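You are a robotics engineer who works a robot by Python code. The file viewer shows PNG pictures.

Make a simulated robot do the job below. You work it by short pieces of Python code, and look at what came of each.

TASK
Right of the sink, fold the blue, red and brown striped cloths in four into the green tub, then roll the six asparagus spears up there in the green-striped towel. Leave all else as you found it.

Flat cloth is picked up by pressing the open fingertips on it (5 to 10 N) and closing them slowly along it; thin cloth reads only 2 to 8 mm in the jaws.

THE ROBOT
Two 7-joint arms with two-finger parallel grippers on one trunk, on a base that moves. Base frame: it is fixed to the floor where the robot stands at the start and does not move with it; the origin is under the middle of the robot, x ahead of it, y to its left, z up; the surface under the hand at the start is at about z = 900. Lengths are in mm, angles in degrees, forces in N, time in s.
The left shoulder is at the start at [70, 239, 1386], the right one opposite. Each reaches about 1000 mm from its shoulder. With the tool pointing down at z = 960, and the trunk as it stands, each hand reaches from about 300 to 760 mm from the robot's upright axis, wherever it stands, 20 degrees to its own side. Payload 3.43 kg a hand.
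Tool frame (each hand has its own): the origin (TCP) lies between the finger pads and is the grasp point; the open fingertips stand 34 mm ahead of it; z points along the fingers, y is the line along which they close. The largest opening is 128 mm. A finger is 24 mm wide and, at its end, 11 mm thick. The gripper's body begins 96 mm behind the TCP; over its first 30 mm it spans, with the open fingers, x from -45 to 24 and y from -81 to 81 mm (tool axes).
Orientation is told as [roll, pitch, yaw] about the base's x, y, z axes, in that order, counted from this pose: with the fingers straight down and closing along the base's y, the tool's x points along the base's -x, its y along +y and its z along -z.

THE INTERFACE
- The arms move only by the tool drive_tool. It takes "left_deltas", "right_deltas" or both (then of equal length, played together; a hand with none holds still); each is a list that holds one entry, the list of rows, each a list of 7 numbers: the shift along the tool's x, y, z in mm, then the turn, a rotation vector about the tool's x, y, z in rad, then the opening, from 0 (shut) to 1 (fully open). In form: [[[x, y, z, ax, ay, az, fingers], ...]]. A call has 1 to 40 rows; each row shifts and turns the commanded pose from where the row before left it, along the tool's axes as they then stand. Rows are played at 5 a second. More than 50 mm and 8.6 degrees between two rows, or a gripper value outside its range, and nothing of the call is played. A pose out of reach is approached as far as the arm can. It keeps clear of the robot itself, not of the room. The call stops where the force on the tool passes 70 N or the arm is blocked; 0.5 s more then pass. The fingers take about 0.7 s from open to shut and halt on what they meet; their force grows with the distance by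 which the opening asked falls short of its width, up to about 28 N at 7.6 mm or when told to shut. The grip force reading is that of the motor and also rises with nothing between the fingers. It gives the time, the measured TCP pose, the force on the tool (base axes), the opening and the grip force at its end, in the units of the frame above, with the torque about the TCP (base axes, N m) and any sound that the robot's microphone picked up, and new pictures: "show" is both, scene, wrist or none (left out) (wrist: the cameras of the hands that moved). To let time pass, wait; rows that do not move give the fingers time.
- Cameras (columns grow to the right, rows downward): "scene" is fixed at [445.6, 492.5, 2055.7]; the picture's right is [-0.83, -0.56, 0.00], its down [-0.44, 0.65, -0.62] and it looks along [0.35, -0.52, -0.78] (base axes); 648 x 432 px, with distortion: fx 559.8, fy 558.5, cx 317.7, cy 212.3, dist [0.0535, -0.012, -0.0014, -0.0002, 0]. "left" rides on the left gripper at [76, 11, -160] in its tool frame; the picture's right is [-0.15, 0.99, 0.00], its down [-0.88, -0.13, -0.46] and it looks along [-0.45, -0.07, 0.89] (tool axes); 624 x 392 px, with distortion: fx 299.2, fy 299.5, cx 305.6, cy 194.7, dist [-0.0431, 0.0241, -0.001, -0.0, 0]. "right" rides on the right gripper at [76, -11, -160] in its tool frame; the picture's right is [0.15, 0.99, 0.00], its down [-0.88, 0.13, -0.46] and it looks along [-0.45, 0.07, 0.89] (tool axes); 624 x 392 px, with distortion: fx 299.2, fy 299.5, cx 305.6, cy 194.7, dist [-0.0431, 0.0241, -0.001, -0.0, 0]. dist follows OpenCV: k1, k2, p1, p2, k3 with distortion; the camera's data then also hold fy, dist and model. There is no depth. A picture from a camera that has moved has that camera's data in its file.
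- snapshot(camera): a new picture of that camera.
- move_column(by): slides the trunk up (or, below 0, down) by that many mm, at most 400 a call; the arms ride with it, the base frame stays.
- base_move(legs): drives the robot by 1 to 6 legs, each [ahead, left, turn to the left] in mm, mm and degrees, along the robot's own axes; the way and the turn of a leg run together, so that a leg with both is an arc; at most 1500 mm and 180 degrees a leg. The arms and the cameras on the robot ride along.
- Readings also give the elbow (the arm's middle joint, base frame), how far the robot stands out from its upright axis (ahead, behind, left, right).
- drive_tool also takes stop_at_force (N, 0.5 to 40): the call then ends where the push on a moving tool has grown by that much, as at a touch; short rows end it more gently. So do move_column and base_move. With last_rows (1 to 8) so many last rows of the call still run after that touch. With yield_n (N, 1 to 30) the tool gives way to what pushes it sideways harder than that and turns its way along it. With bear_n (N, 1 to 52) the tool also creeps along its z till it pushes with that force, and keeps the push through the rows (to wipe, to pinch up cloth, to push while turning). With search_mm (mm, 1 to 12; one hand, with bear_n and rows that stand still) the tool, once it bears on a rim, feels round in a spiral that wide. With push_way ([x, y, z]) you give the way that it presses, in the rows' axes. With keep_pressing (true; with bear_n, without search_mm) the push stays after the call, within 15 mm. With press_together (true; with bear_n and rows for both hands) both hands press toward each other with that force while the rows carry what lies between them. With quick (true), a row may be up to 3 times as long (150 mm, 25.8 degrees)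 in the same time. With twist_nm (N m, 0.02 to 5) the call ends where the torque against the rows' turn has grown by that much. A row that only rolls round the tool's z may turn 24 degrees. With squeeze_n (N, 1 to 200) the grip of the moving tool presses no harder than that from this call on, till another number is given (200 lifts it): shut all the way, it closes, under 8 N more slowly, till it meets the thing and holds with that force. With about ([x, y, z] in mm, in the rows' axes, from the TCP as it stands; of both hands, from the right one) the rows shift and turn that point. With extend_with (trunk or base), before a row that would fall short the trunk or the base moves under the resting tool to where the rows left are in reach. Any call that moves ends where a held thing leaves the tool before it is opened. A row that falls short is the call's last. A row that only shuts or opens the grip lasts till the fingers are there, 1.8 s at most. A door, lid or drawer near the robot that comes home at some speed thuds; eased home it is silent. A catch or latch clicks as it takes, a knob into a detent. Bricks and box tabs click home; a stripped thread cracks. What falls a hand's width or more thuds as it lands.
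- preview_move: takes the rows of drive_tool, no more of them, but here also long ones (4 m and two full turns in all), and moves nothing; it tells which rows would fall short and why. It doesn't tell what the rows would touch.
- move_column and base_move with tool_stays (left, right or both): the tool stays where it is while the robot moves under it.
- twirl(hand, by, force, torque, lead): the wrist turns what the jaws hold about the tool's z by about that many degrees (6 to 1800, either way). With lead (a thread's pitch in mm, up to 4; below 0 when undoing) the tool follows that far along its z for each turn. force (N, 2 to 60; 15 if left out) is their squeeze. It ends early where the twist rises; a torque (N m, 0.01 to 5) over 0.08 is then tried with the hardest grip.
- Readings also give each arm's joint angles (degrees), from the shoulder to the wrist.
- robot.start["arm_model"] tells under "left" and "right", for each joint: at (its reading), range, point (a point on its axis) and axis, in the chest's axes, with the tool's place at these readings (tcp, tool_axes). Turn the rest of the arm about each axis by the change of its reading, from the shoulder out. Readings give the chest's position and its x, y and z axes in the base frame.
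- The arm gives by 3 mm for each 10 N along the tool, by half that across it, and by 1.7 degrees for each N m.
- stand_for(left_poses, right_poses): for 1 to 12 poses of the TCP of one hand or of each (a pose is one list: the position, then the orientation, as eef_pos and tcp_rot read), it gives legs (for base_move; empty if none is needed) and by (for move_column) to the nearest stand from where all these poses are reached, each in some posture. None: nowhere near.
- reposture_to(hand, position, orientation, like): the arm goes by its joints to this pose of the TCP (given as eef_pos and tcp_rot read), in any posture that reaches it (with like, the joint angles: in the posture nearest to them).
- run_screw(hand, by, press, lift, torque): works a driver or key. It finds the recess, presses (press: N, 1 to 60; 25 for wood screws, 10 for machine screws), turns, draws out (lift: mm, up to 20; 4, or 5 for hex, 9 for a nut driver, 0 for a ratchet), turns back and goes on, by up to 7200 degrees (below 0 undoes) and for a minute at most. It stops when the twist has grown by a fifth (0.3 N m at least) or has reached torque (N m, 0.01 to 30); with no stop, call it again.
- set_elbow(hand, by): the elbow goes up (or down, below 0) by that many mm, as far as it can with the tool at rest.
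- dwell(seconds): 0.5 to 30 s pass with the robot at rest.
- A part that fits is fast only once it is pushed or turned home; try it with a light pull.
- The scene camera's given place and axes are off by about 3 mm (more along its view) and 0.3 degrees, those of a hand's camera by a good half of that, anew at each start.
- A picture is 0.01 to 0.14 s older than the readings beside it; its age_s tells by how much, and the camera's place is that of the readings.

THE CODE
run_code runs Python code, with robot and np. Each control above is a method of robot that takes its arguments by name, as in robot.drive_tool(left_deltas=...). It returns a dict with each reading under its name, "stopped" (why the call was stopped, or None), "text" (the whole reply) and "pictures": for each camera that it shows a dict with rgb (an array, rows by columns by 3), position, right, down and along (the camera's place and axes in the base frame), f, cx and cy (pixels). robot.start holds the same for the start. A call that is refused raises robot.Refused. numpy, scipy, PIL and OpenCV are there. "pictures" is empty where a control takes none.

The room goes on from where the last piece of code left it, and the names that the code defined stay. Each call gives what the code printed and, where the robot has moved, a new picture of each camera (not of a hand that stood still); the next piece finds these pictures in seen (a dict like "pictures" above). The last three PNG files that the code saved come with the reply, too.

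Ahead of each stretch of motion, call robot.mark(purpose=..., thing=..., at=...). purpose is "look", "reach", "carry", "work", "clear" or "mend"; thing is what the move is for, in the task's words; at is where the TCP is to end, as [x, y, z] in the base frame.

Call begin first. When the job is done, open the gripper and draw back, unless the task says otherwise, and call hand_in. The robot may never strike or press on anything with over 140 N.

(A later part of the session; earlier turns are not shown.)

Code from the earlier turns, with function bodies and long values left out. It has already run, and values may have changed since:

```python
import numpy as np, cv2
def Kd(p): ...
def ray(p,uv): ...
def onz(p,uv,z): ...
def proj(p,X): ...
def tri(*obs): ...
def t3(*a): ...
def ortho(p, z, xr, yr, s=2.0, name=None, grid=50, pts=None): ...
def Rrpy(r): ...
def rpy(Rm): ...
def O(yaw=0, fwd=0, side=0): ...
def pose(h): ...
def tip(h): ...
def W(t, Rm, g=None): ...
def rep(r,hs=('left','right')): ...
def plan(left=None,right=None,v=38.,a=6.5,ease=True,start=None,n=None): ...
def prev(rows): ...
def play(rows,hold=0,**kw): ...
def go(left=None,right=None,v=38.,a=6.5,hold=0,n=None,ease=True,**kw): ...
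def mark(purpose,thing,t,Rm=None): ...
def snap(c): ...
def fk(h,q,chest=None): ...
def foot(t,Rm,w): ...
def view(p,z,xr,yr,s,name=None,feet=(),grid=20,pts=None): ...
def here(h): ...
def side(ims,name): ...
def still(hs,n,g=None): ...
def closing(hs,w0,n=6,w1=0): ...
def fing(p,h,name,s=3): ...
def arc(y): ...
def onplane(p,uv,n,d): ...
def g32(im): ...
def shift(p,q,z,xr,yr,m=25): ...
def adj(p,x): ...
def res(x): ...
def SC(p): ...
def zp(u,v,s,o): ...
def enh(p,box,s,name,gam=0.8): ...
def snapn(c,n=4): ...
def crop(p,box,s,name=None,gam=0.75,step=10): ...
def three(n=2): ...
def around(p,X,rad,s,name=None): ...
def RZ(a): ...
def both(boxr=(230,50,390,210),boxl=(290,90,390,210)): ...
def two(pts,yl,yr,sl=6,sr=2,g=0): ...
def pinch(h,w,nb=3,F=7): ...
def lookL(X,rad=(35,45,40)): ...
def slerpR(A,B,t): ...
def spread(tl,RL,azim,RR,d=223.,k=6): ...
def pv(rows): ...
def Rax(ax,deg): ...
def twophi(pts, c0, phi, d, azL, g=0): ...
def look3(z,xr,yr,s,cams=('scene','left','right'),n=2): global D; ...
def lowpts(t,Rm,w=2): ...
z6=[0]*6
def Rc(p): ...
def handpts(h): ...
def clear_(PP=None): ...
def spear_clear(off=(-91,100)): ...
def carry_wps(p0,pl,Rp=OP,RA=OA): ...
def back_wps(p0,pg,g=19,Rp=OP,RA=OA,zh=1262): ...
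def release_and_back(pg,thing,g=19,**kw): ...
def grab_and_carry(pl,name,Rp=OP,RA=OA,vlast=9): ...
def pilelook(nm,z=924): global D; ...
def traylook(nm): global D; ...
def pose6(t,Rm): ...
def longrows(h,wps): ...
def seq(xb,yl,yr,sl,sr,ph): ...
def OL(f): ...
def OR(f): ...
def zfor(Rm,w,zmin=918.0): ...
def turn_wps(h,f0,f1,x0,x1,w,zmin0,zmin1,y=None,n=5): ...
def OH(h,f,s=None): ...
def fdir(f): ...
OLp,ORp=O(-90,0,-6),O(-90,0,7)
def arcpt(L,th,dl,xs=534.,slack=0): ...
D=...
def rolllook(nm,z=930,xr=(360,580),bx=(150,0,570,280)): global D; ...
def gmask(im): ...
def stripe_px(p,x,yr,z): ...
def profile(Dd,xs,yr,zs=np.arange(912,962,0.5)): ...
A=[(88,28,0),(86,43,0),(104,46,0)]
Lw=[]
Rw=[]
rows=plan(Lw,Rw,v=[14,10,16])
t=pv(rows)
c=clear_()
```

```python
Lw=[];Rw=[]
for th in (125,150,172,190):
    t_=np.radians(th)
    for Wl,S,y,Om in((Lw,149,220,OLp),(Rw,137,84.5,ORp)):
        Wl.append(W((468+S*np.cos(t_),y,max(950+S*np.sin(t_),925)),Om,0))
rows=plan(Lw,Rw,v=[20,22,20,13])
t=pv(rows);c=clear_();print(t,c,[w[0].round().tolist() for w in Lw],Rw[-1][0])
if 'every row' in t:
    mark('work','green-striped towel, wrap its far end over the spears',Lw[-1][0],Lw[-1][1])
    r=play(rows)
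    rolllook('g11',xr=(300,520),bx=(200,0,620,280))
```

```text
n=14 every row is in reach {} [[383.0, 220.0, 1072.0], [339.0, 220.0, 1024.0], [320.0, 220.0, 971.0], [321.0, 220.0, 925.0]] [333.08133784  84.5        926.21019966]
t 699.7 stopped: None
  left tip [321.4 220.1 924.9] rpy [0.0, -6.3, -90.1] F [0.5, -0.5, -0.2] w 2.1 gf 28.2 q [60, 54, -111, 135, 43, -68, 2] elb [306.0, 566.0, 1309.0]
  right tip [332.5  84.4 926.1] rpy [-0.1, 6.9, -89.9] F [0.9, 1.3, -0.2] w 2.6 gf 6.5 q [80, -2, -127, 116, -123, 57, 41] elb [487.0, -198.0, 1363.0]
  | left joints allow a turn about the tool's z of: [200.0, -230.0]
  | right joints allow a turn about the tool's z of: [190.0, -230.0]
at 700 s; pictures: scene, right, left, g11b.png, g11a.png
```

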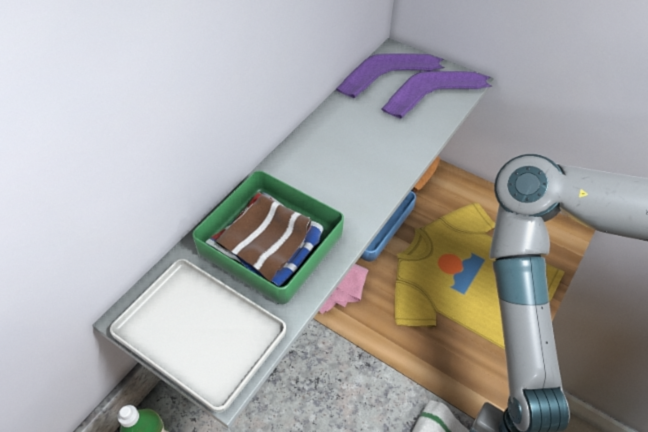

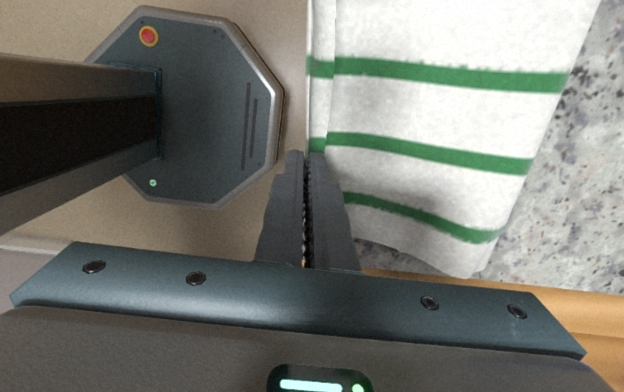

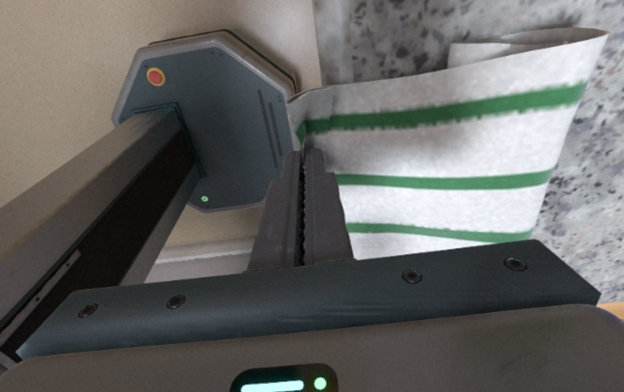

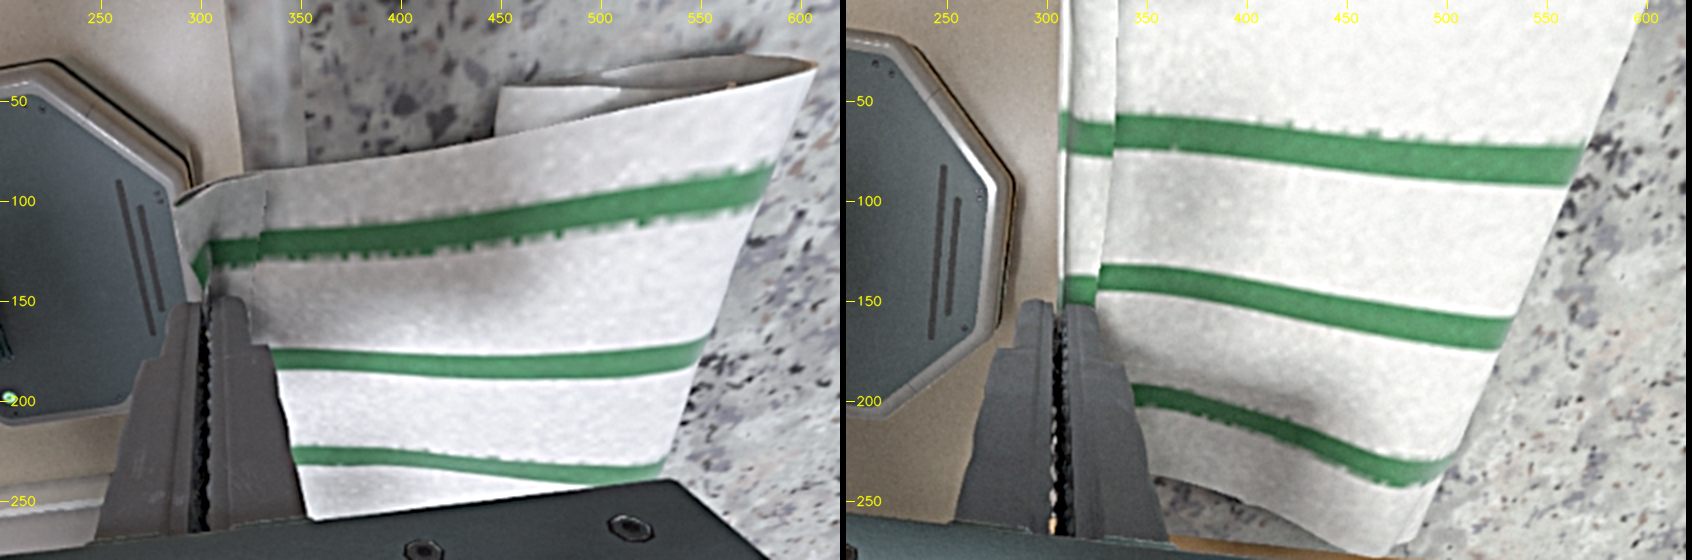

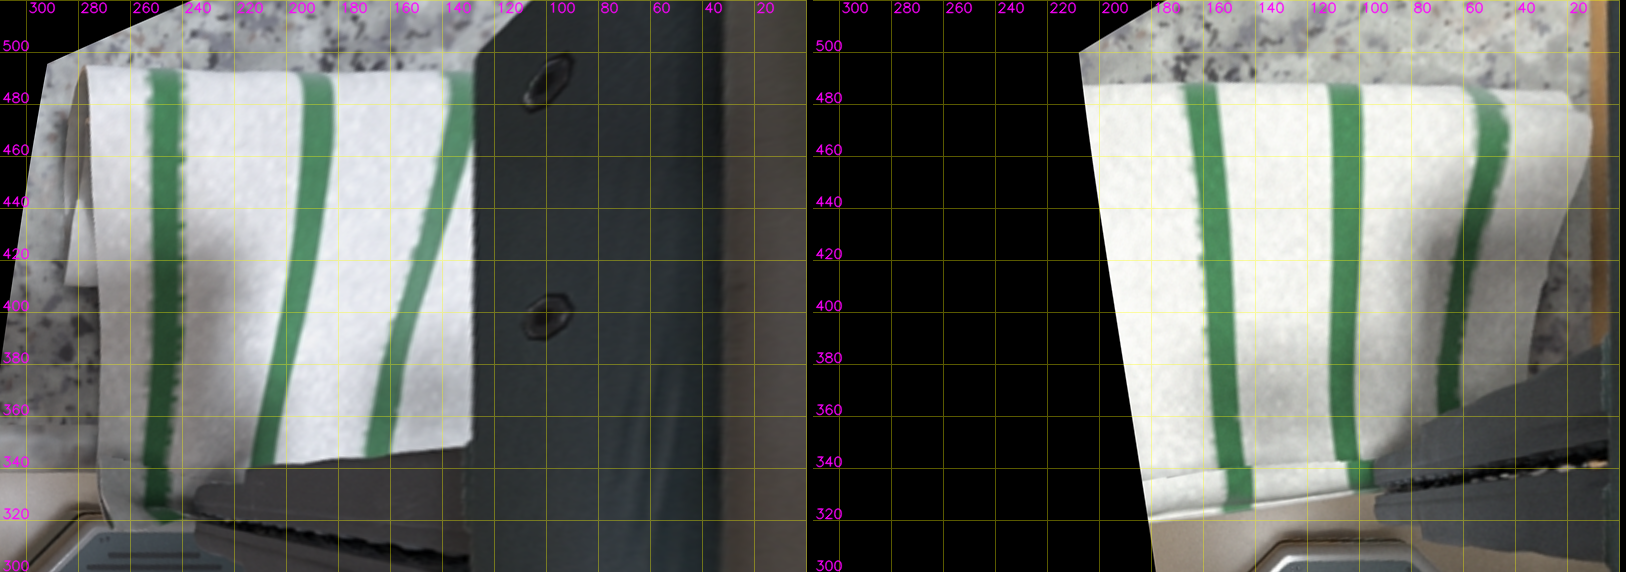

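```python
Lw=[W((312,220,923),O(-90,-1,-6),20),W((300,220,920),O(-90,-4,-6),20),W((303,220,945),O(-90,-11,-6),20),W((370,220,980),O(-90,-6,-6),20),W((440,220,978),OLp,20)]
Rw=[W((323,84.5,924),O(-90,-1,7),20),W((310,84.5,921),O(-90,-4,7),20),W((311,84.5,946),O(-90,-11,7),20),W((372,84.5,980),O(-90,-6,7),20),W((440,84.5,978),ORp,20)]
rows=plan(Lw,Rw,v=[3.5,7,12,26,24])
t=pv(rows);c=clear_();print(t,c)
if 'every row' in t:
    mark('reach','towel roll, top',(450,220,955),OLp)
    r=play(rows)
    rolllook('g12',xr=(300,520),bx=(100,0,520,280))
```

```text
n=15 every row is in reach {}
t 703.4 stopped: None
  left tip [440.  219.5 978.2] rpy [-0.1, -5.9, -90.2] F [0.0, -0.5, -0.2] w 20.3 gf 0.0 q [73, 51, -106, 124, 64, -67, -11] elb [349.0, 552.0, 1362.0]
  right tip [440.   84.5 978. ] rpy [-0.1, 7.0, -90.0] F [0.3, 0.2, -0.1] w 20.3 gf 0.1 q [89, 2, -125, 107, -106, 51, 21] elb [499.0, -225.0, 1435.0]
  | left joints allow a turn about the tool's z of: [170.0, -190.0]
  | right joints allow a turn about the tool's z of: [190.0, -200.0]
at 703 s; pictures: scene, right, left, g12b.png, g12a.png
```

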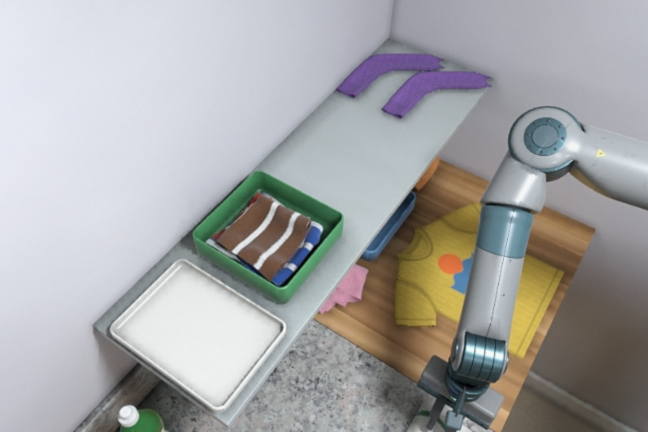

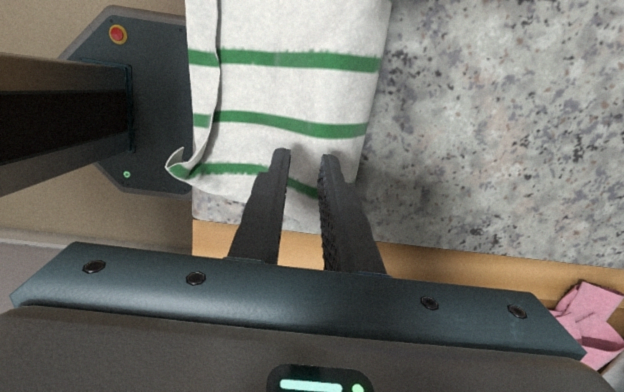

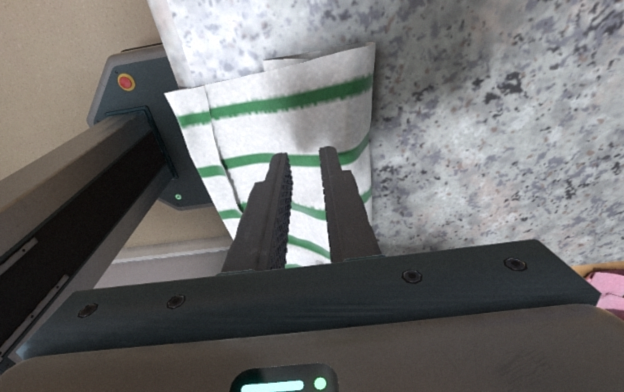

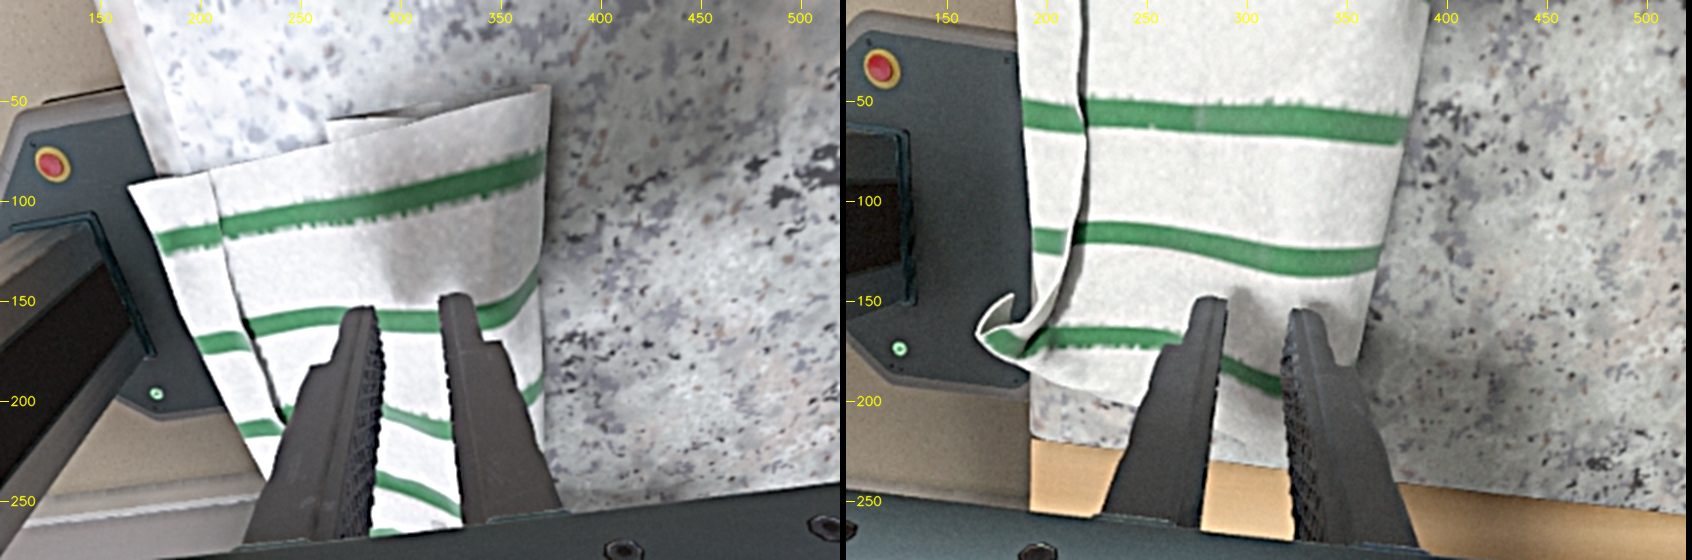

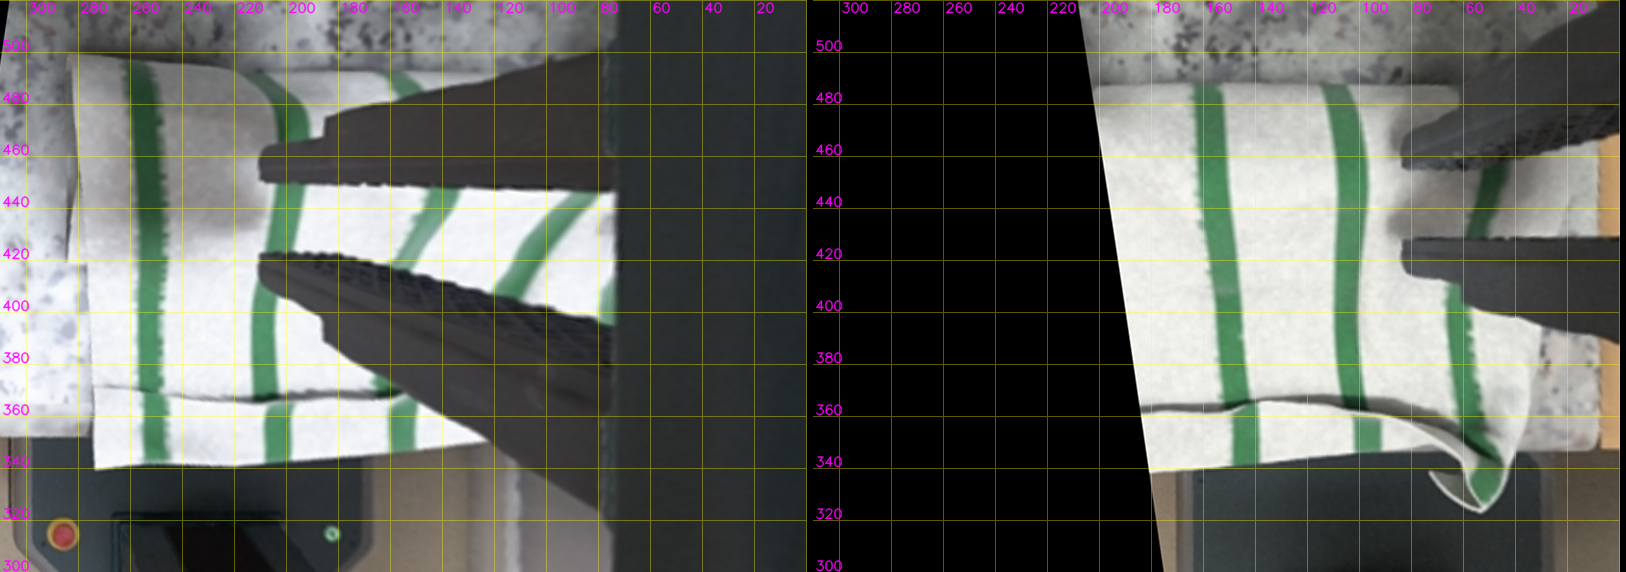

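```python
go([W((445,220,959),OLp,20)],[W((445,84.5,959),ORp,20)],v=8,ease=False)
def fwdrows(h,dx,n,g=20,nb=3):
    Rm=pose(h)[1];d=Rm.T@np.array([dx,0,0.])
    return [z6+[g/128]]*nb+[[float(d[0]),float(d[1]),float(d[2]),0,0,0,g/128]]*n
mark('work','roll the asparagus up in the towel',(500,220,950),OLp)
r=play({h:fwdrows(h,5,11) for h in('left','right')},bear_n=2.5)
rolllook('r1',xr=(330,570),bx=(100,0,520,280))
```

```text
t 704.4 stopped: None
  left tip [445.3 219.4 958.8] rpy [-0.2, -6.0, -89.8] F [0.4, -0.8, -0.2] w 20.3 gf 0.1 q [71, 50, -106, 122, 63, -66, -12] elb [350.0, 548.0, 1352.0]
  right tip [445.1  84.3 958. ] rpy [-0.1, 7.0, -90.0] F [0.4, 0.7, -0.3] w 20.3 gf 0.1 q [87, 1, -126, 105, -106, 50, 20] elb [498.0, -224.0, 1419.0]
  | left joints allow a turn about the tool's z of: [170.0, -220.0]
  | right joints allow a turn about the tool's z of: [200.0, -200.0]
t 707.8 stopped: None
  left tip [500.  218.6 946.7] rpy [-0.2, -6.0, -89.7] F [-0.5, -0.3, 2.0] w 20.3 gf 0.0 q [71, 47, -105, 112, 68, -64, -19] elb [368.0, 529.0, 1349.0]
  right tip [499.9  86.3 946. ] rpy [-0.2, 7.0, -90.0] F [0.3, 0.7, 0.2] w 20.3 gf 0.0 q [86, 2, -125, 95, -100, 49, 7] elb [496.0, -227.0, 1409.0]
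  | left joints allow a turn about the tool's z of: [160.0, -200.0]
  | right joints allow a turn about the tool's z of: [170.0, -180.0]
at 708 s; pictures: scene, right, left, r1b.png, r1a.png
```

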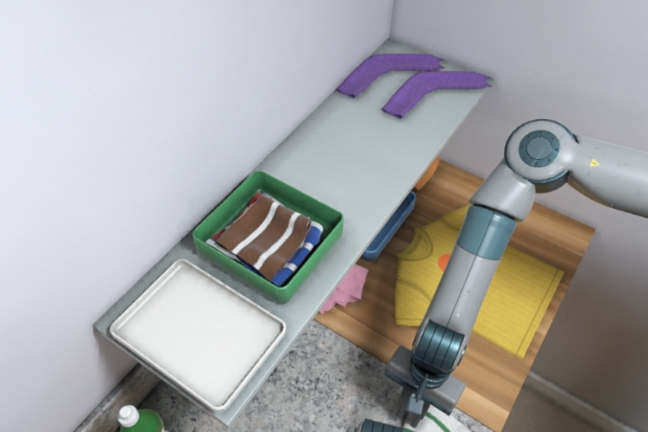

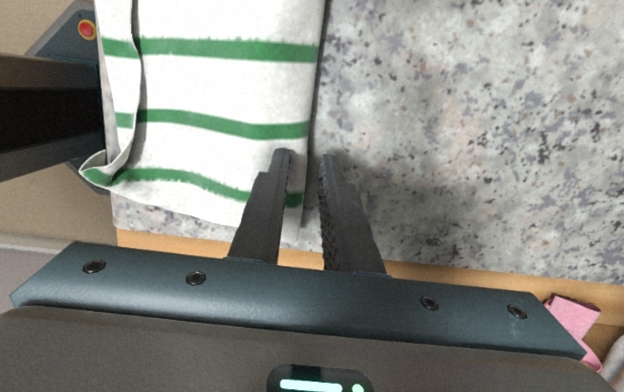

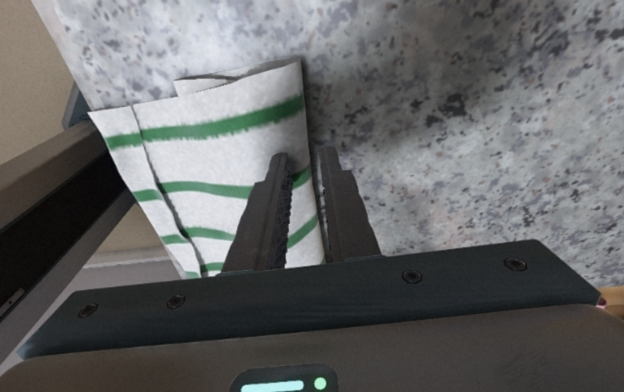

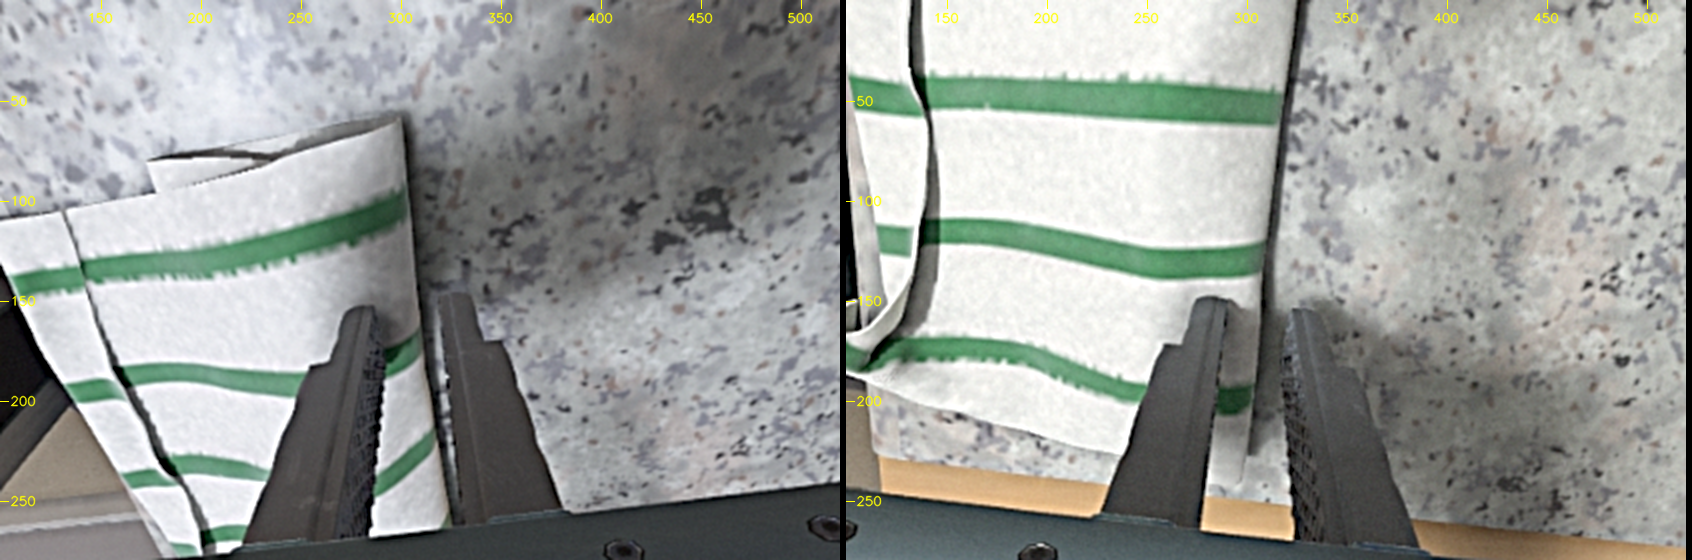

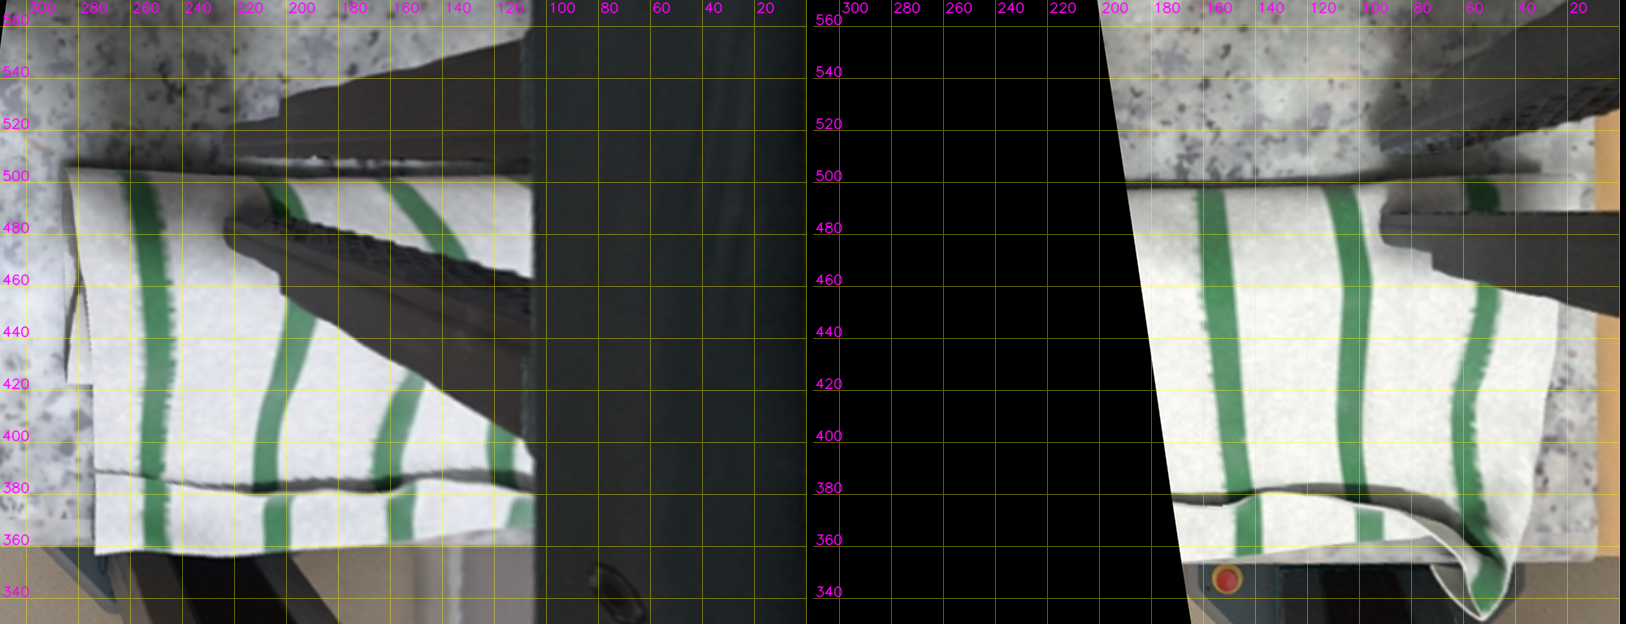

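```python
yL,yR,sL,sR=208,96,-7,10
zl,zr=zfor(OL(0),104,917.4),zfor(OR(0),104,917.4)
Lw=[W((497,217,964),OLp,36),W((466,210,966),OL(0),96),W((458,yL,948),OL(0),104),W((458,yL,zl),OL(0),104)]
Rw=[W((497,87,964),ORp,36),W((466,94,966),OR(0),96),W((458,yR,948),OR(0),104),W((458,yR,zr),OR(0),104)]
rows=plan(Lw,Rw,v=[10,11,10,8])
t=pv(rows);c=clear_();print(t,c,zl,zr)
assert 'every row' in t
mark('reach','towel bundle with the asparagus',(458,yL,zl),OL(0))
r=play(rows)
rolllook('b1',z=925,xr=(330,570),bx=(100,0,520,280))
```

```text
n=12 every row is in reach {} 918.8624321208617 919.4837781320032
t 710.6 stopped: None
  left tip [457.8 208.6 917.7] rpy [0.2, -6.8, -90.1] F [0.6, -0.6, 0.4] w 104.5 gf 0.0 q [66, 47, -106, 116, 61, -62, -14] elb [354.0, 532.0, 1324.0]
  right tip [458.2  96.1 919.5] rpy [0.3, 9.7, -89.9] F [1.0, 0.6, 0.4] w 104.5 gf 0.1 q [82, 2, -126, 99, -110, 47, 17] elb [493.0, -225.0, 1382.0]
  | left joints allow a turn about the tool's z of: [180.0, -200.0]
  | right joints allow a turn about the tool's z of: [210.0, -200.0]
at 711 s; pictures: scene, right, left, b1b.png, b1a.png
```

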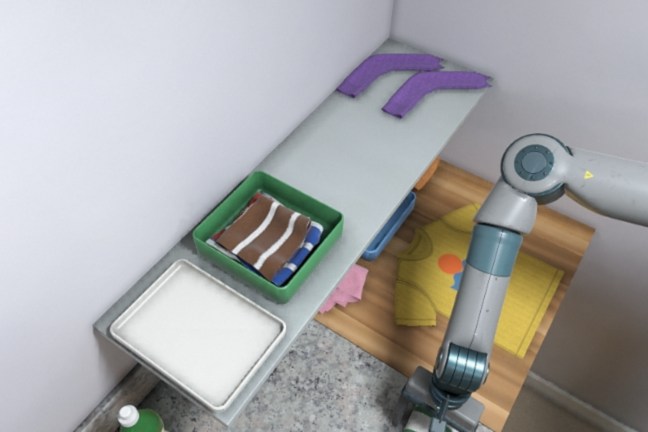

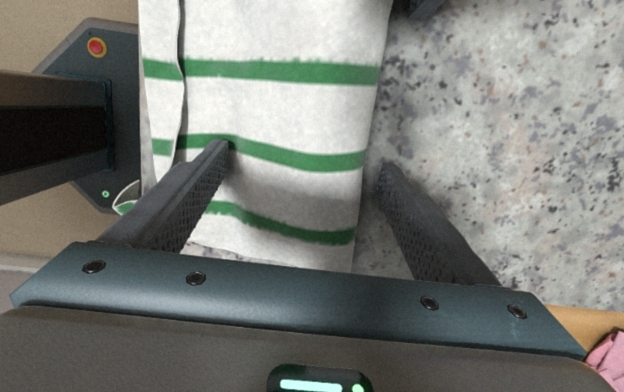

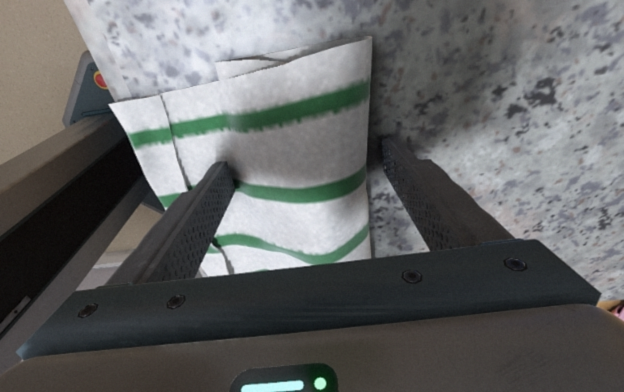

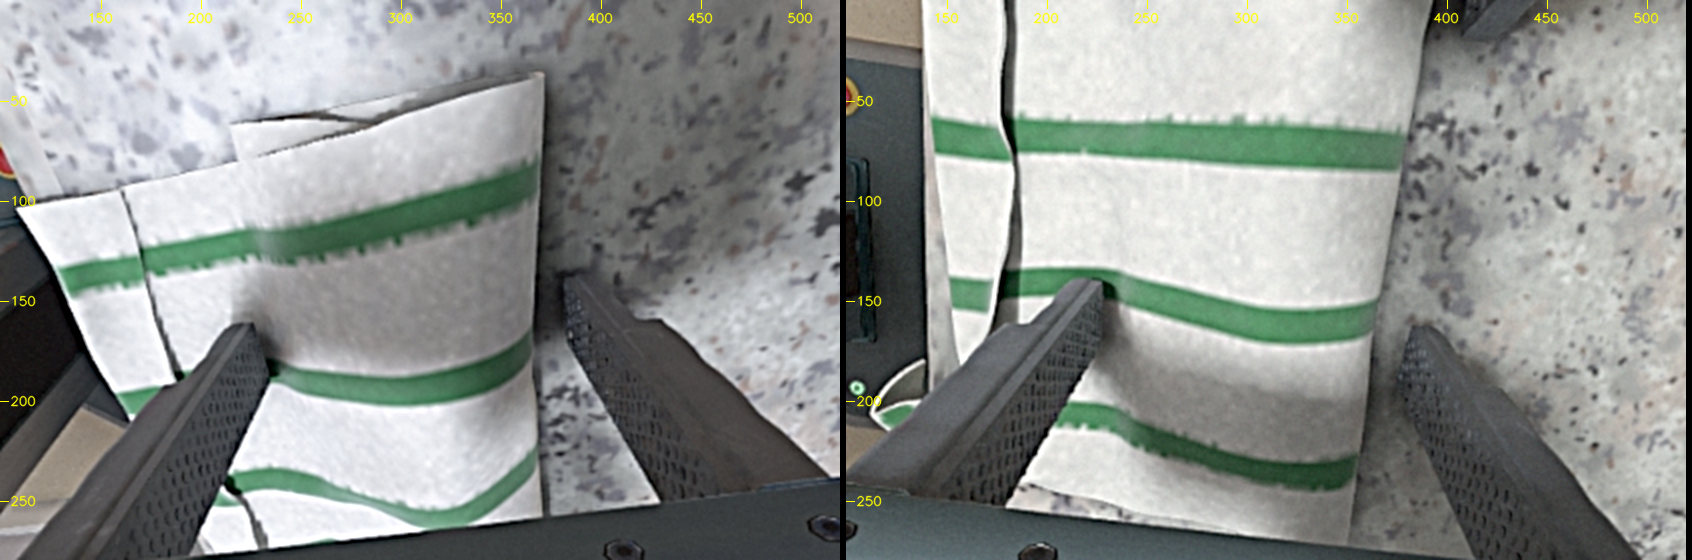

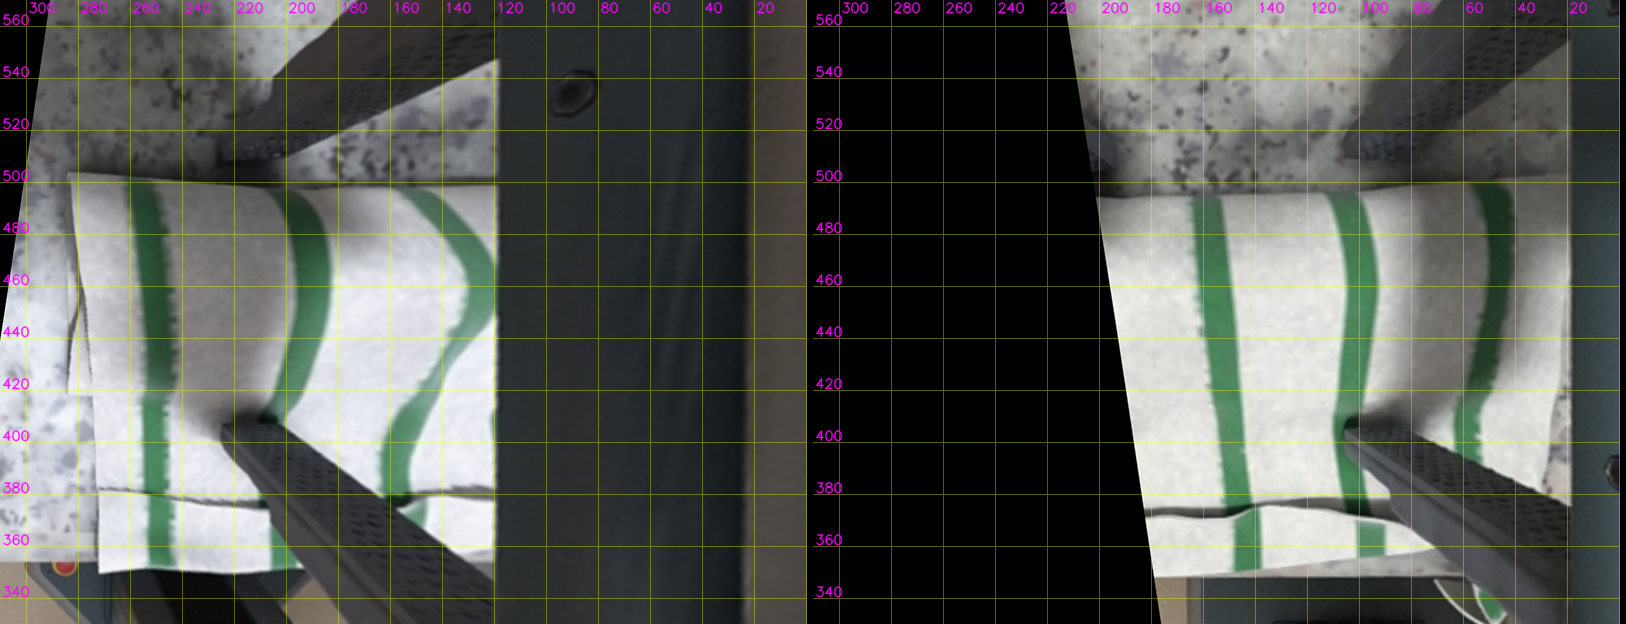

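```python
pl,pr=tip('left'),tip('right')
Lw=[W((462,yL,918.6),OL(0),76)];Rw=[W((462,yR,919.4),OR(0),76)]
rows=plan(Lw,Rw,n=3,ease=False)
for h in rows: rows[h].append(z6+[30/128])
r=play(rows,squeeze_n=9)
rolllook('b2',z=925,xr=(330,570),bx=(100,0,520,280))
```

```text
t 714.5 stopped: None
  left tip [462.7 207.7 919.1] rpy [0.1, -7.3, -90.0] F [0.9, -0.4, 2.2] w 59.5 gf 7.9 q [68, 47, -106, 115, 62, -61, -14] elb [357.0, 532.0, 1329.0]
  right tip [461.5  95.3 919.9] rpy [-0.2, 10.4, -90.0] F [0.2, 0.9, 1.8] w 59.3 gf 8.0 q [82, 2, -126, 99, -109, 46, 16] elb [493.0, -230.0, 1381.0]
  | left joints allow a turn about the tool's z of: [170.0, -200.0]
  | right joints allow a turn about the tool's z of: [210.0, -200.0]
at 715 s; pictures: scene, right, left, b2b.png, b2a.png
```

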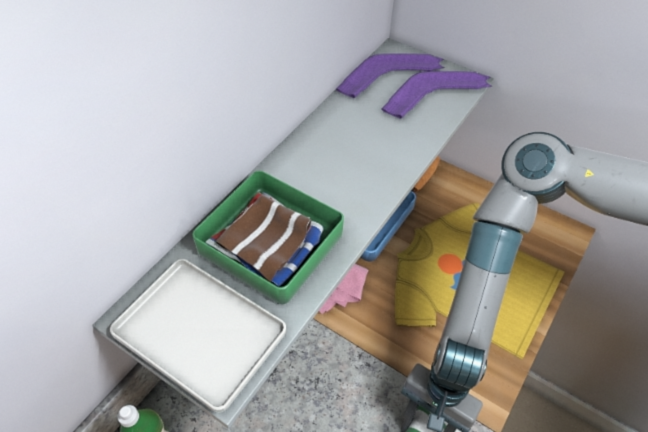

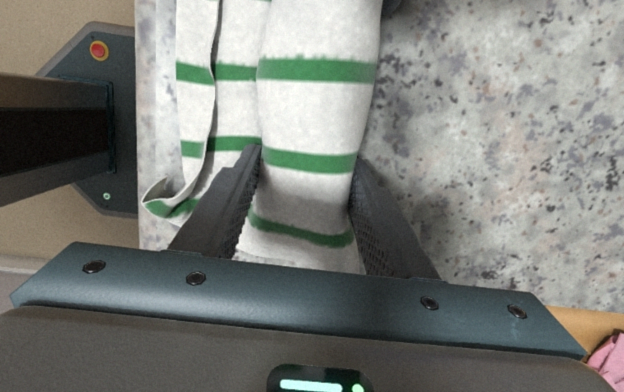

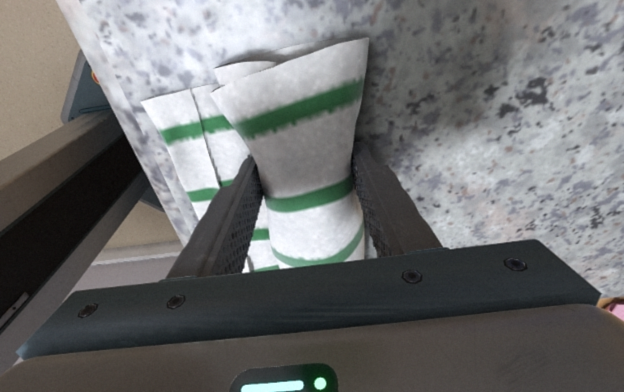

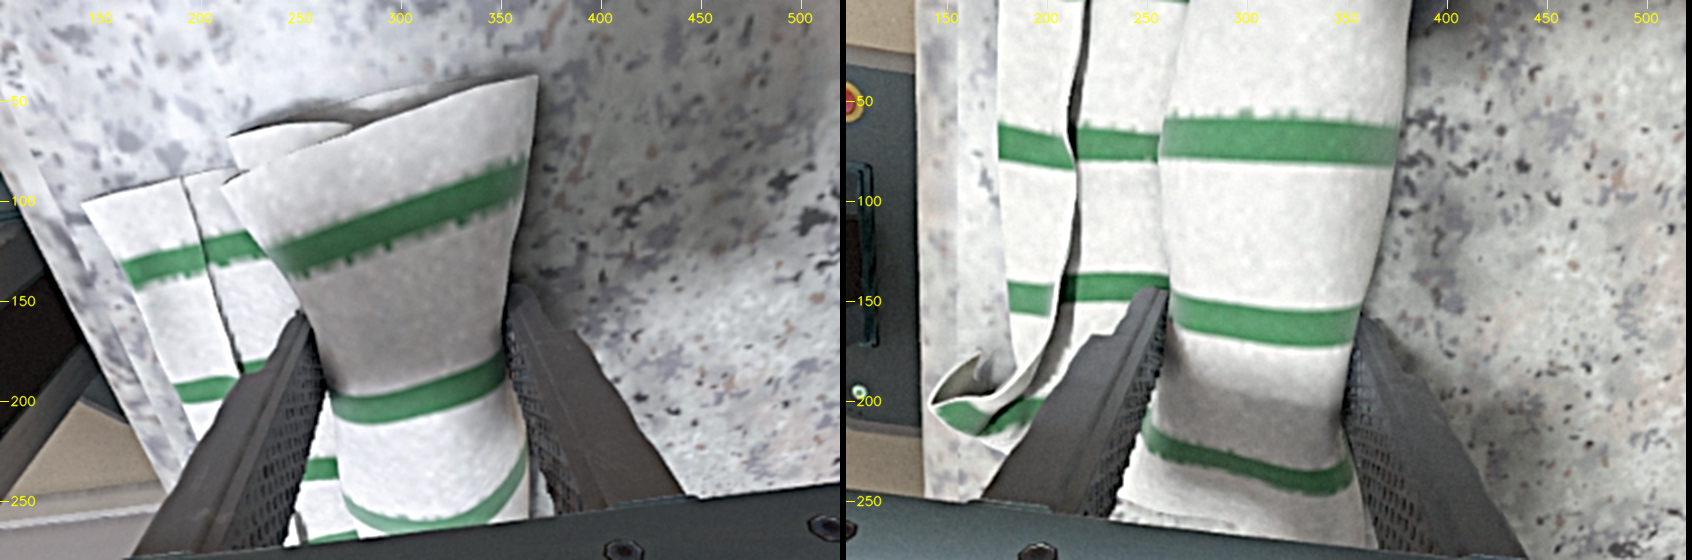

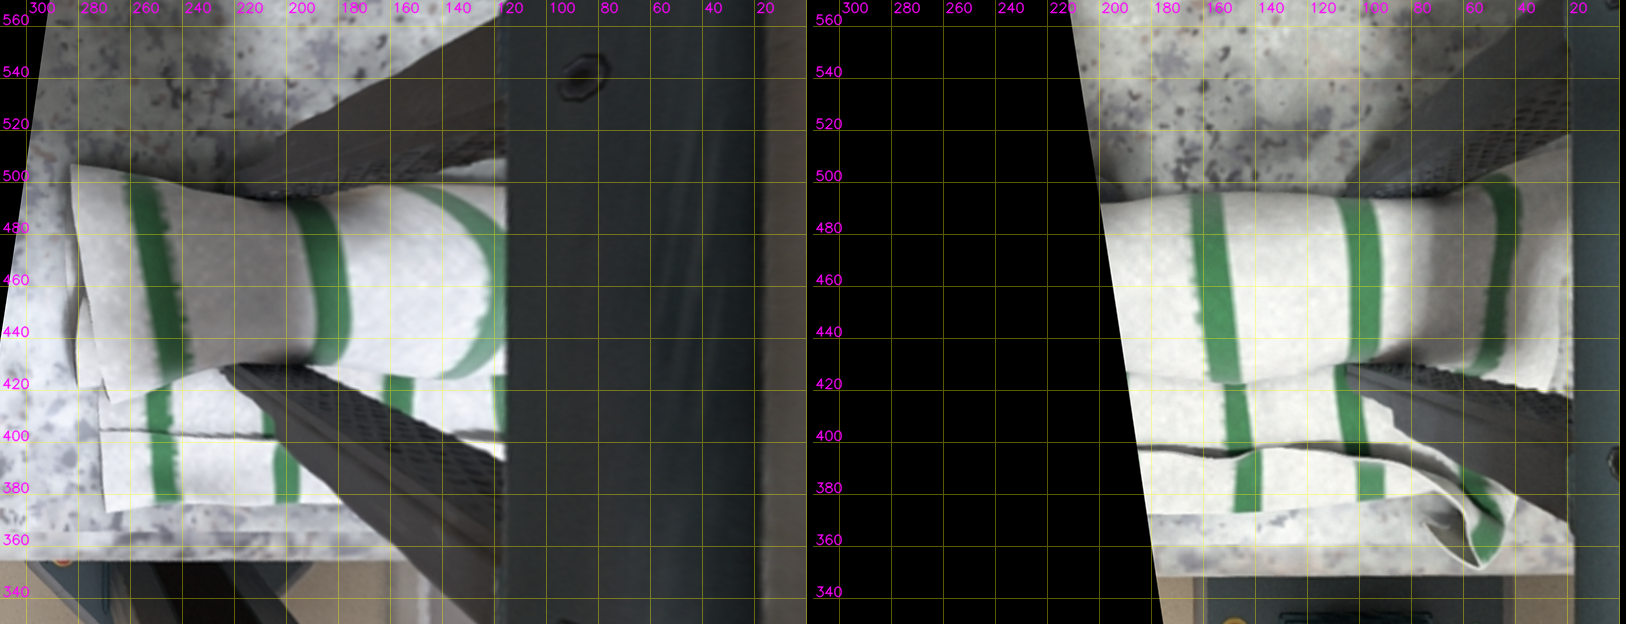

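```python
mark('work','roll: wind the towel end under the bundle',(470,yL,929),OL(0))
r=go([W((466,yL,929),OL(0))],[W((465,yR,929.8),OR(0))],v=2.5,ease=False,hold=2)
rolllook('b3',z=935,xr=(330,570),bx=(100,0,520,280))
```

```text
t 716.9 stopped: None
  left tip [465.9 208.4 929.1] rpy [0.1, -6.9, -89.9] F [1.0, 0.0, 0.1] w 45.0 gf 7.4 q [68, 47, -106, 116, 63, -62, -14] elb [359.0, 532.0, 1335.0]
  right tip [465.1  96.3 929.6] rpy [-0.1, 9.8, -89.8] F [-0.2, -0.1, -0.1] w 44.7 gf 7.4 q [83, 2, -125, 99, -108, 47, 15] elb [494.0, -228.0, 1389.0]
  | left_mean force: [0.45, 0.0, -0.17]
  | right_mean force: [-0.36, 0.02, -0.39]
  | left joints allow a turn about the tool's z of: [170.0, -200.0]
  | right joints allow a turn about the tool's z of: [210.0, -200.0]
at 717 s; pictures: scene, right, left, b3b.png, b3a.png
```

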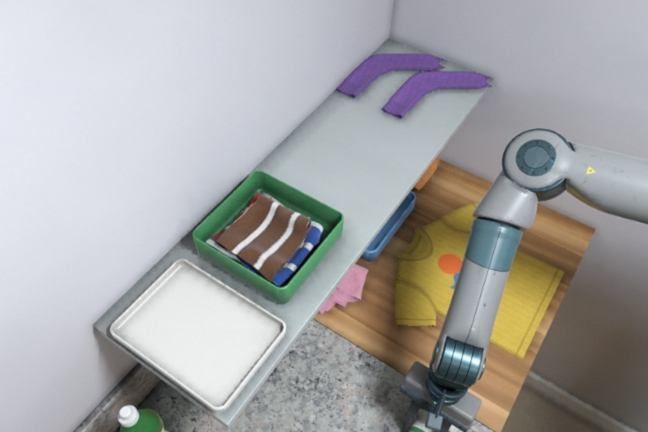

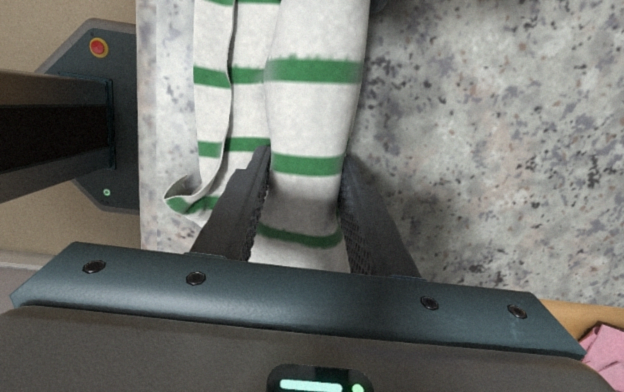

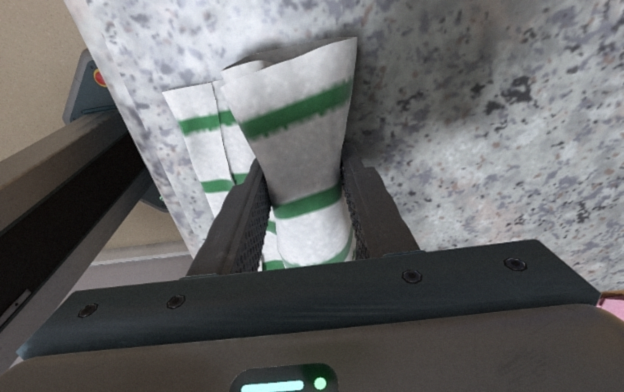

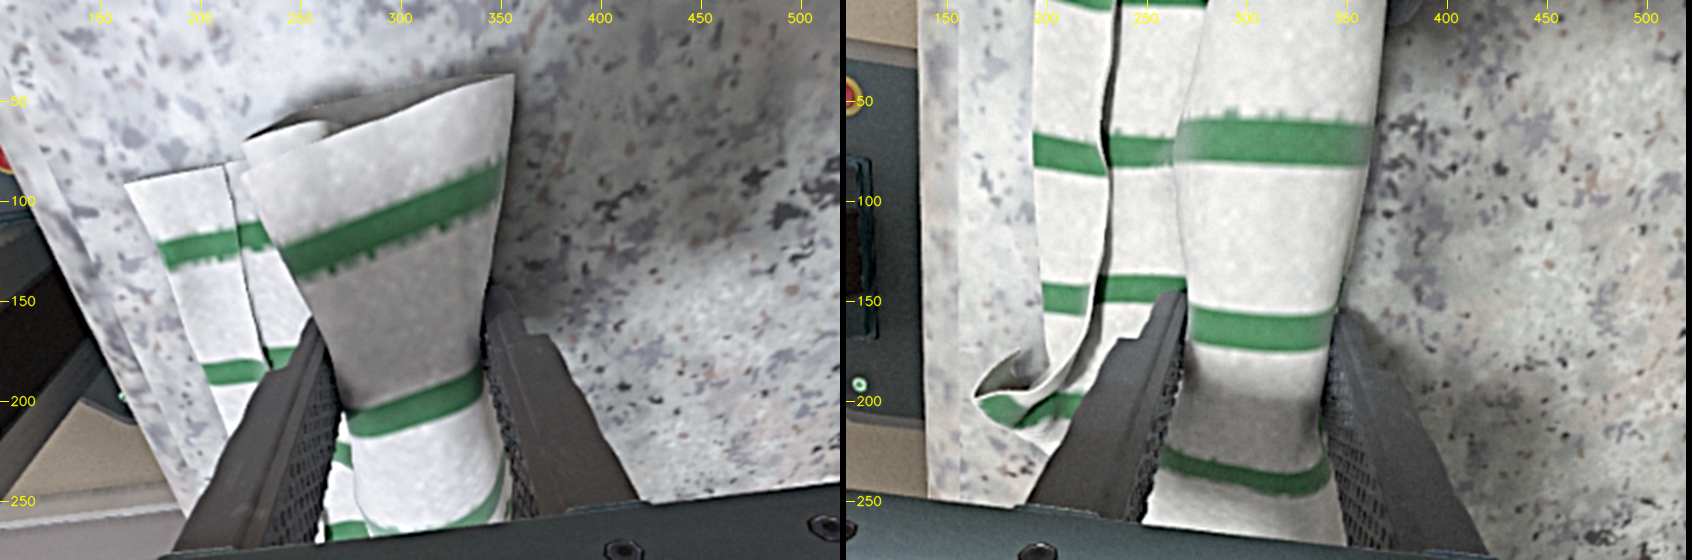

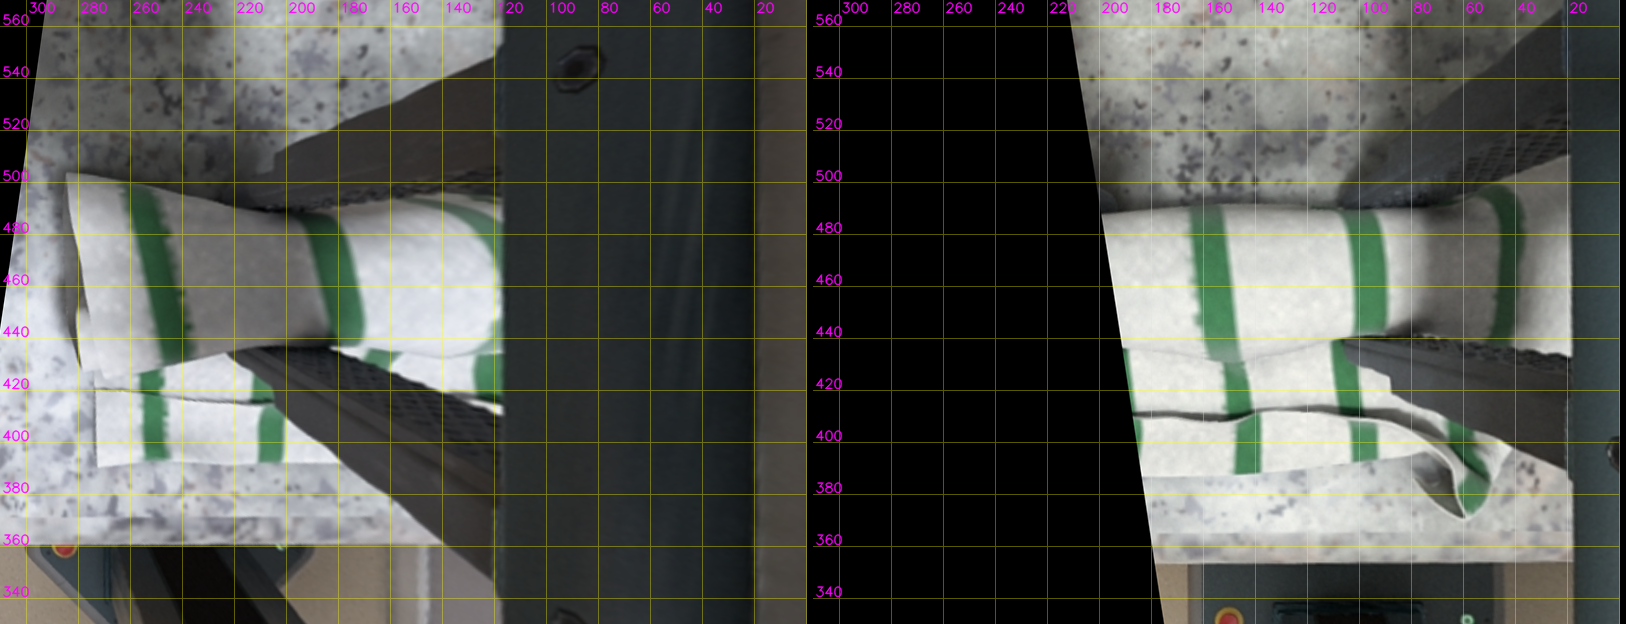

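```python
r=go([W((474,yL,945),OL(0),0)],[W((473,yR,945.8),OR(0),0)],v=3,ease=False,hold=3,squeeze_n=9)
rolllook('b4',z=950,xr=(330,570),bx=(100,0,520,280))
```

```text
t 719.0 stopped: None
  left tip [474.2 207.9 943.9] rpy [0.1, -7.0, -90.2] F [1.9, -0.8, -1.3] w 44.7 gf 8.5 q [70, 47, -105, 116, 65, -63, -16] elb [362.0, 533.0, 1343.0]
  right tip [472.8  95.7 945.5] rpy [0.3, 10.2, -90.1] F [-0.8, 1.2, -1.6] w 44.5 gf 7.9 q [85, 2, -125, 100, -106, 47, 15] elb [496.0, -231.0, 1404.0]
  | left_mean force: [1.81, -0.75, -1.5]
  | right_mean force: [-0.6, 0.83, -1.45]
  | left joints allow a turn about the tool's z of: [170.0, -200.0]
  | right joints allow a turn about the tool's z of: [210.0, -190.0]
at 719 s; pictures: scene, right, left, b4b.png, b4a.png
```

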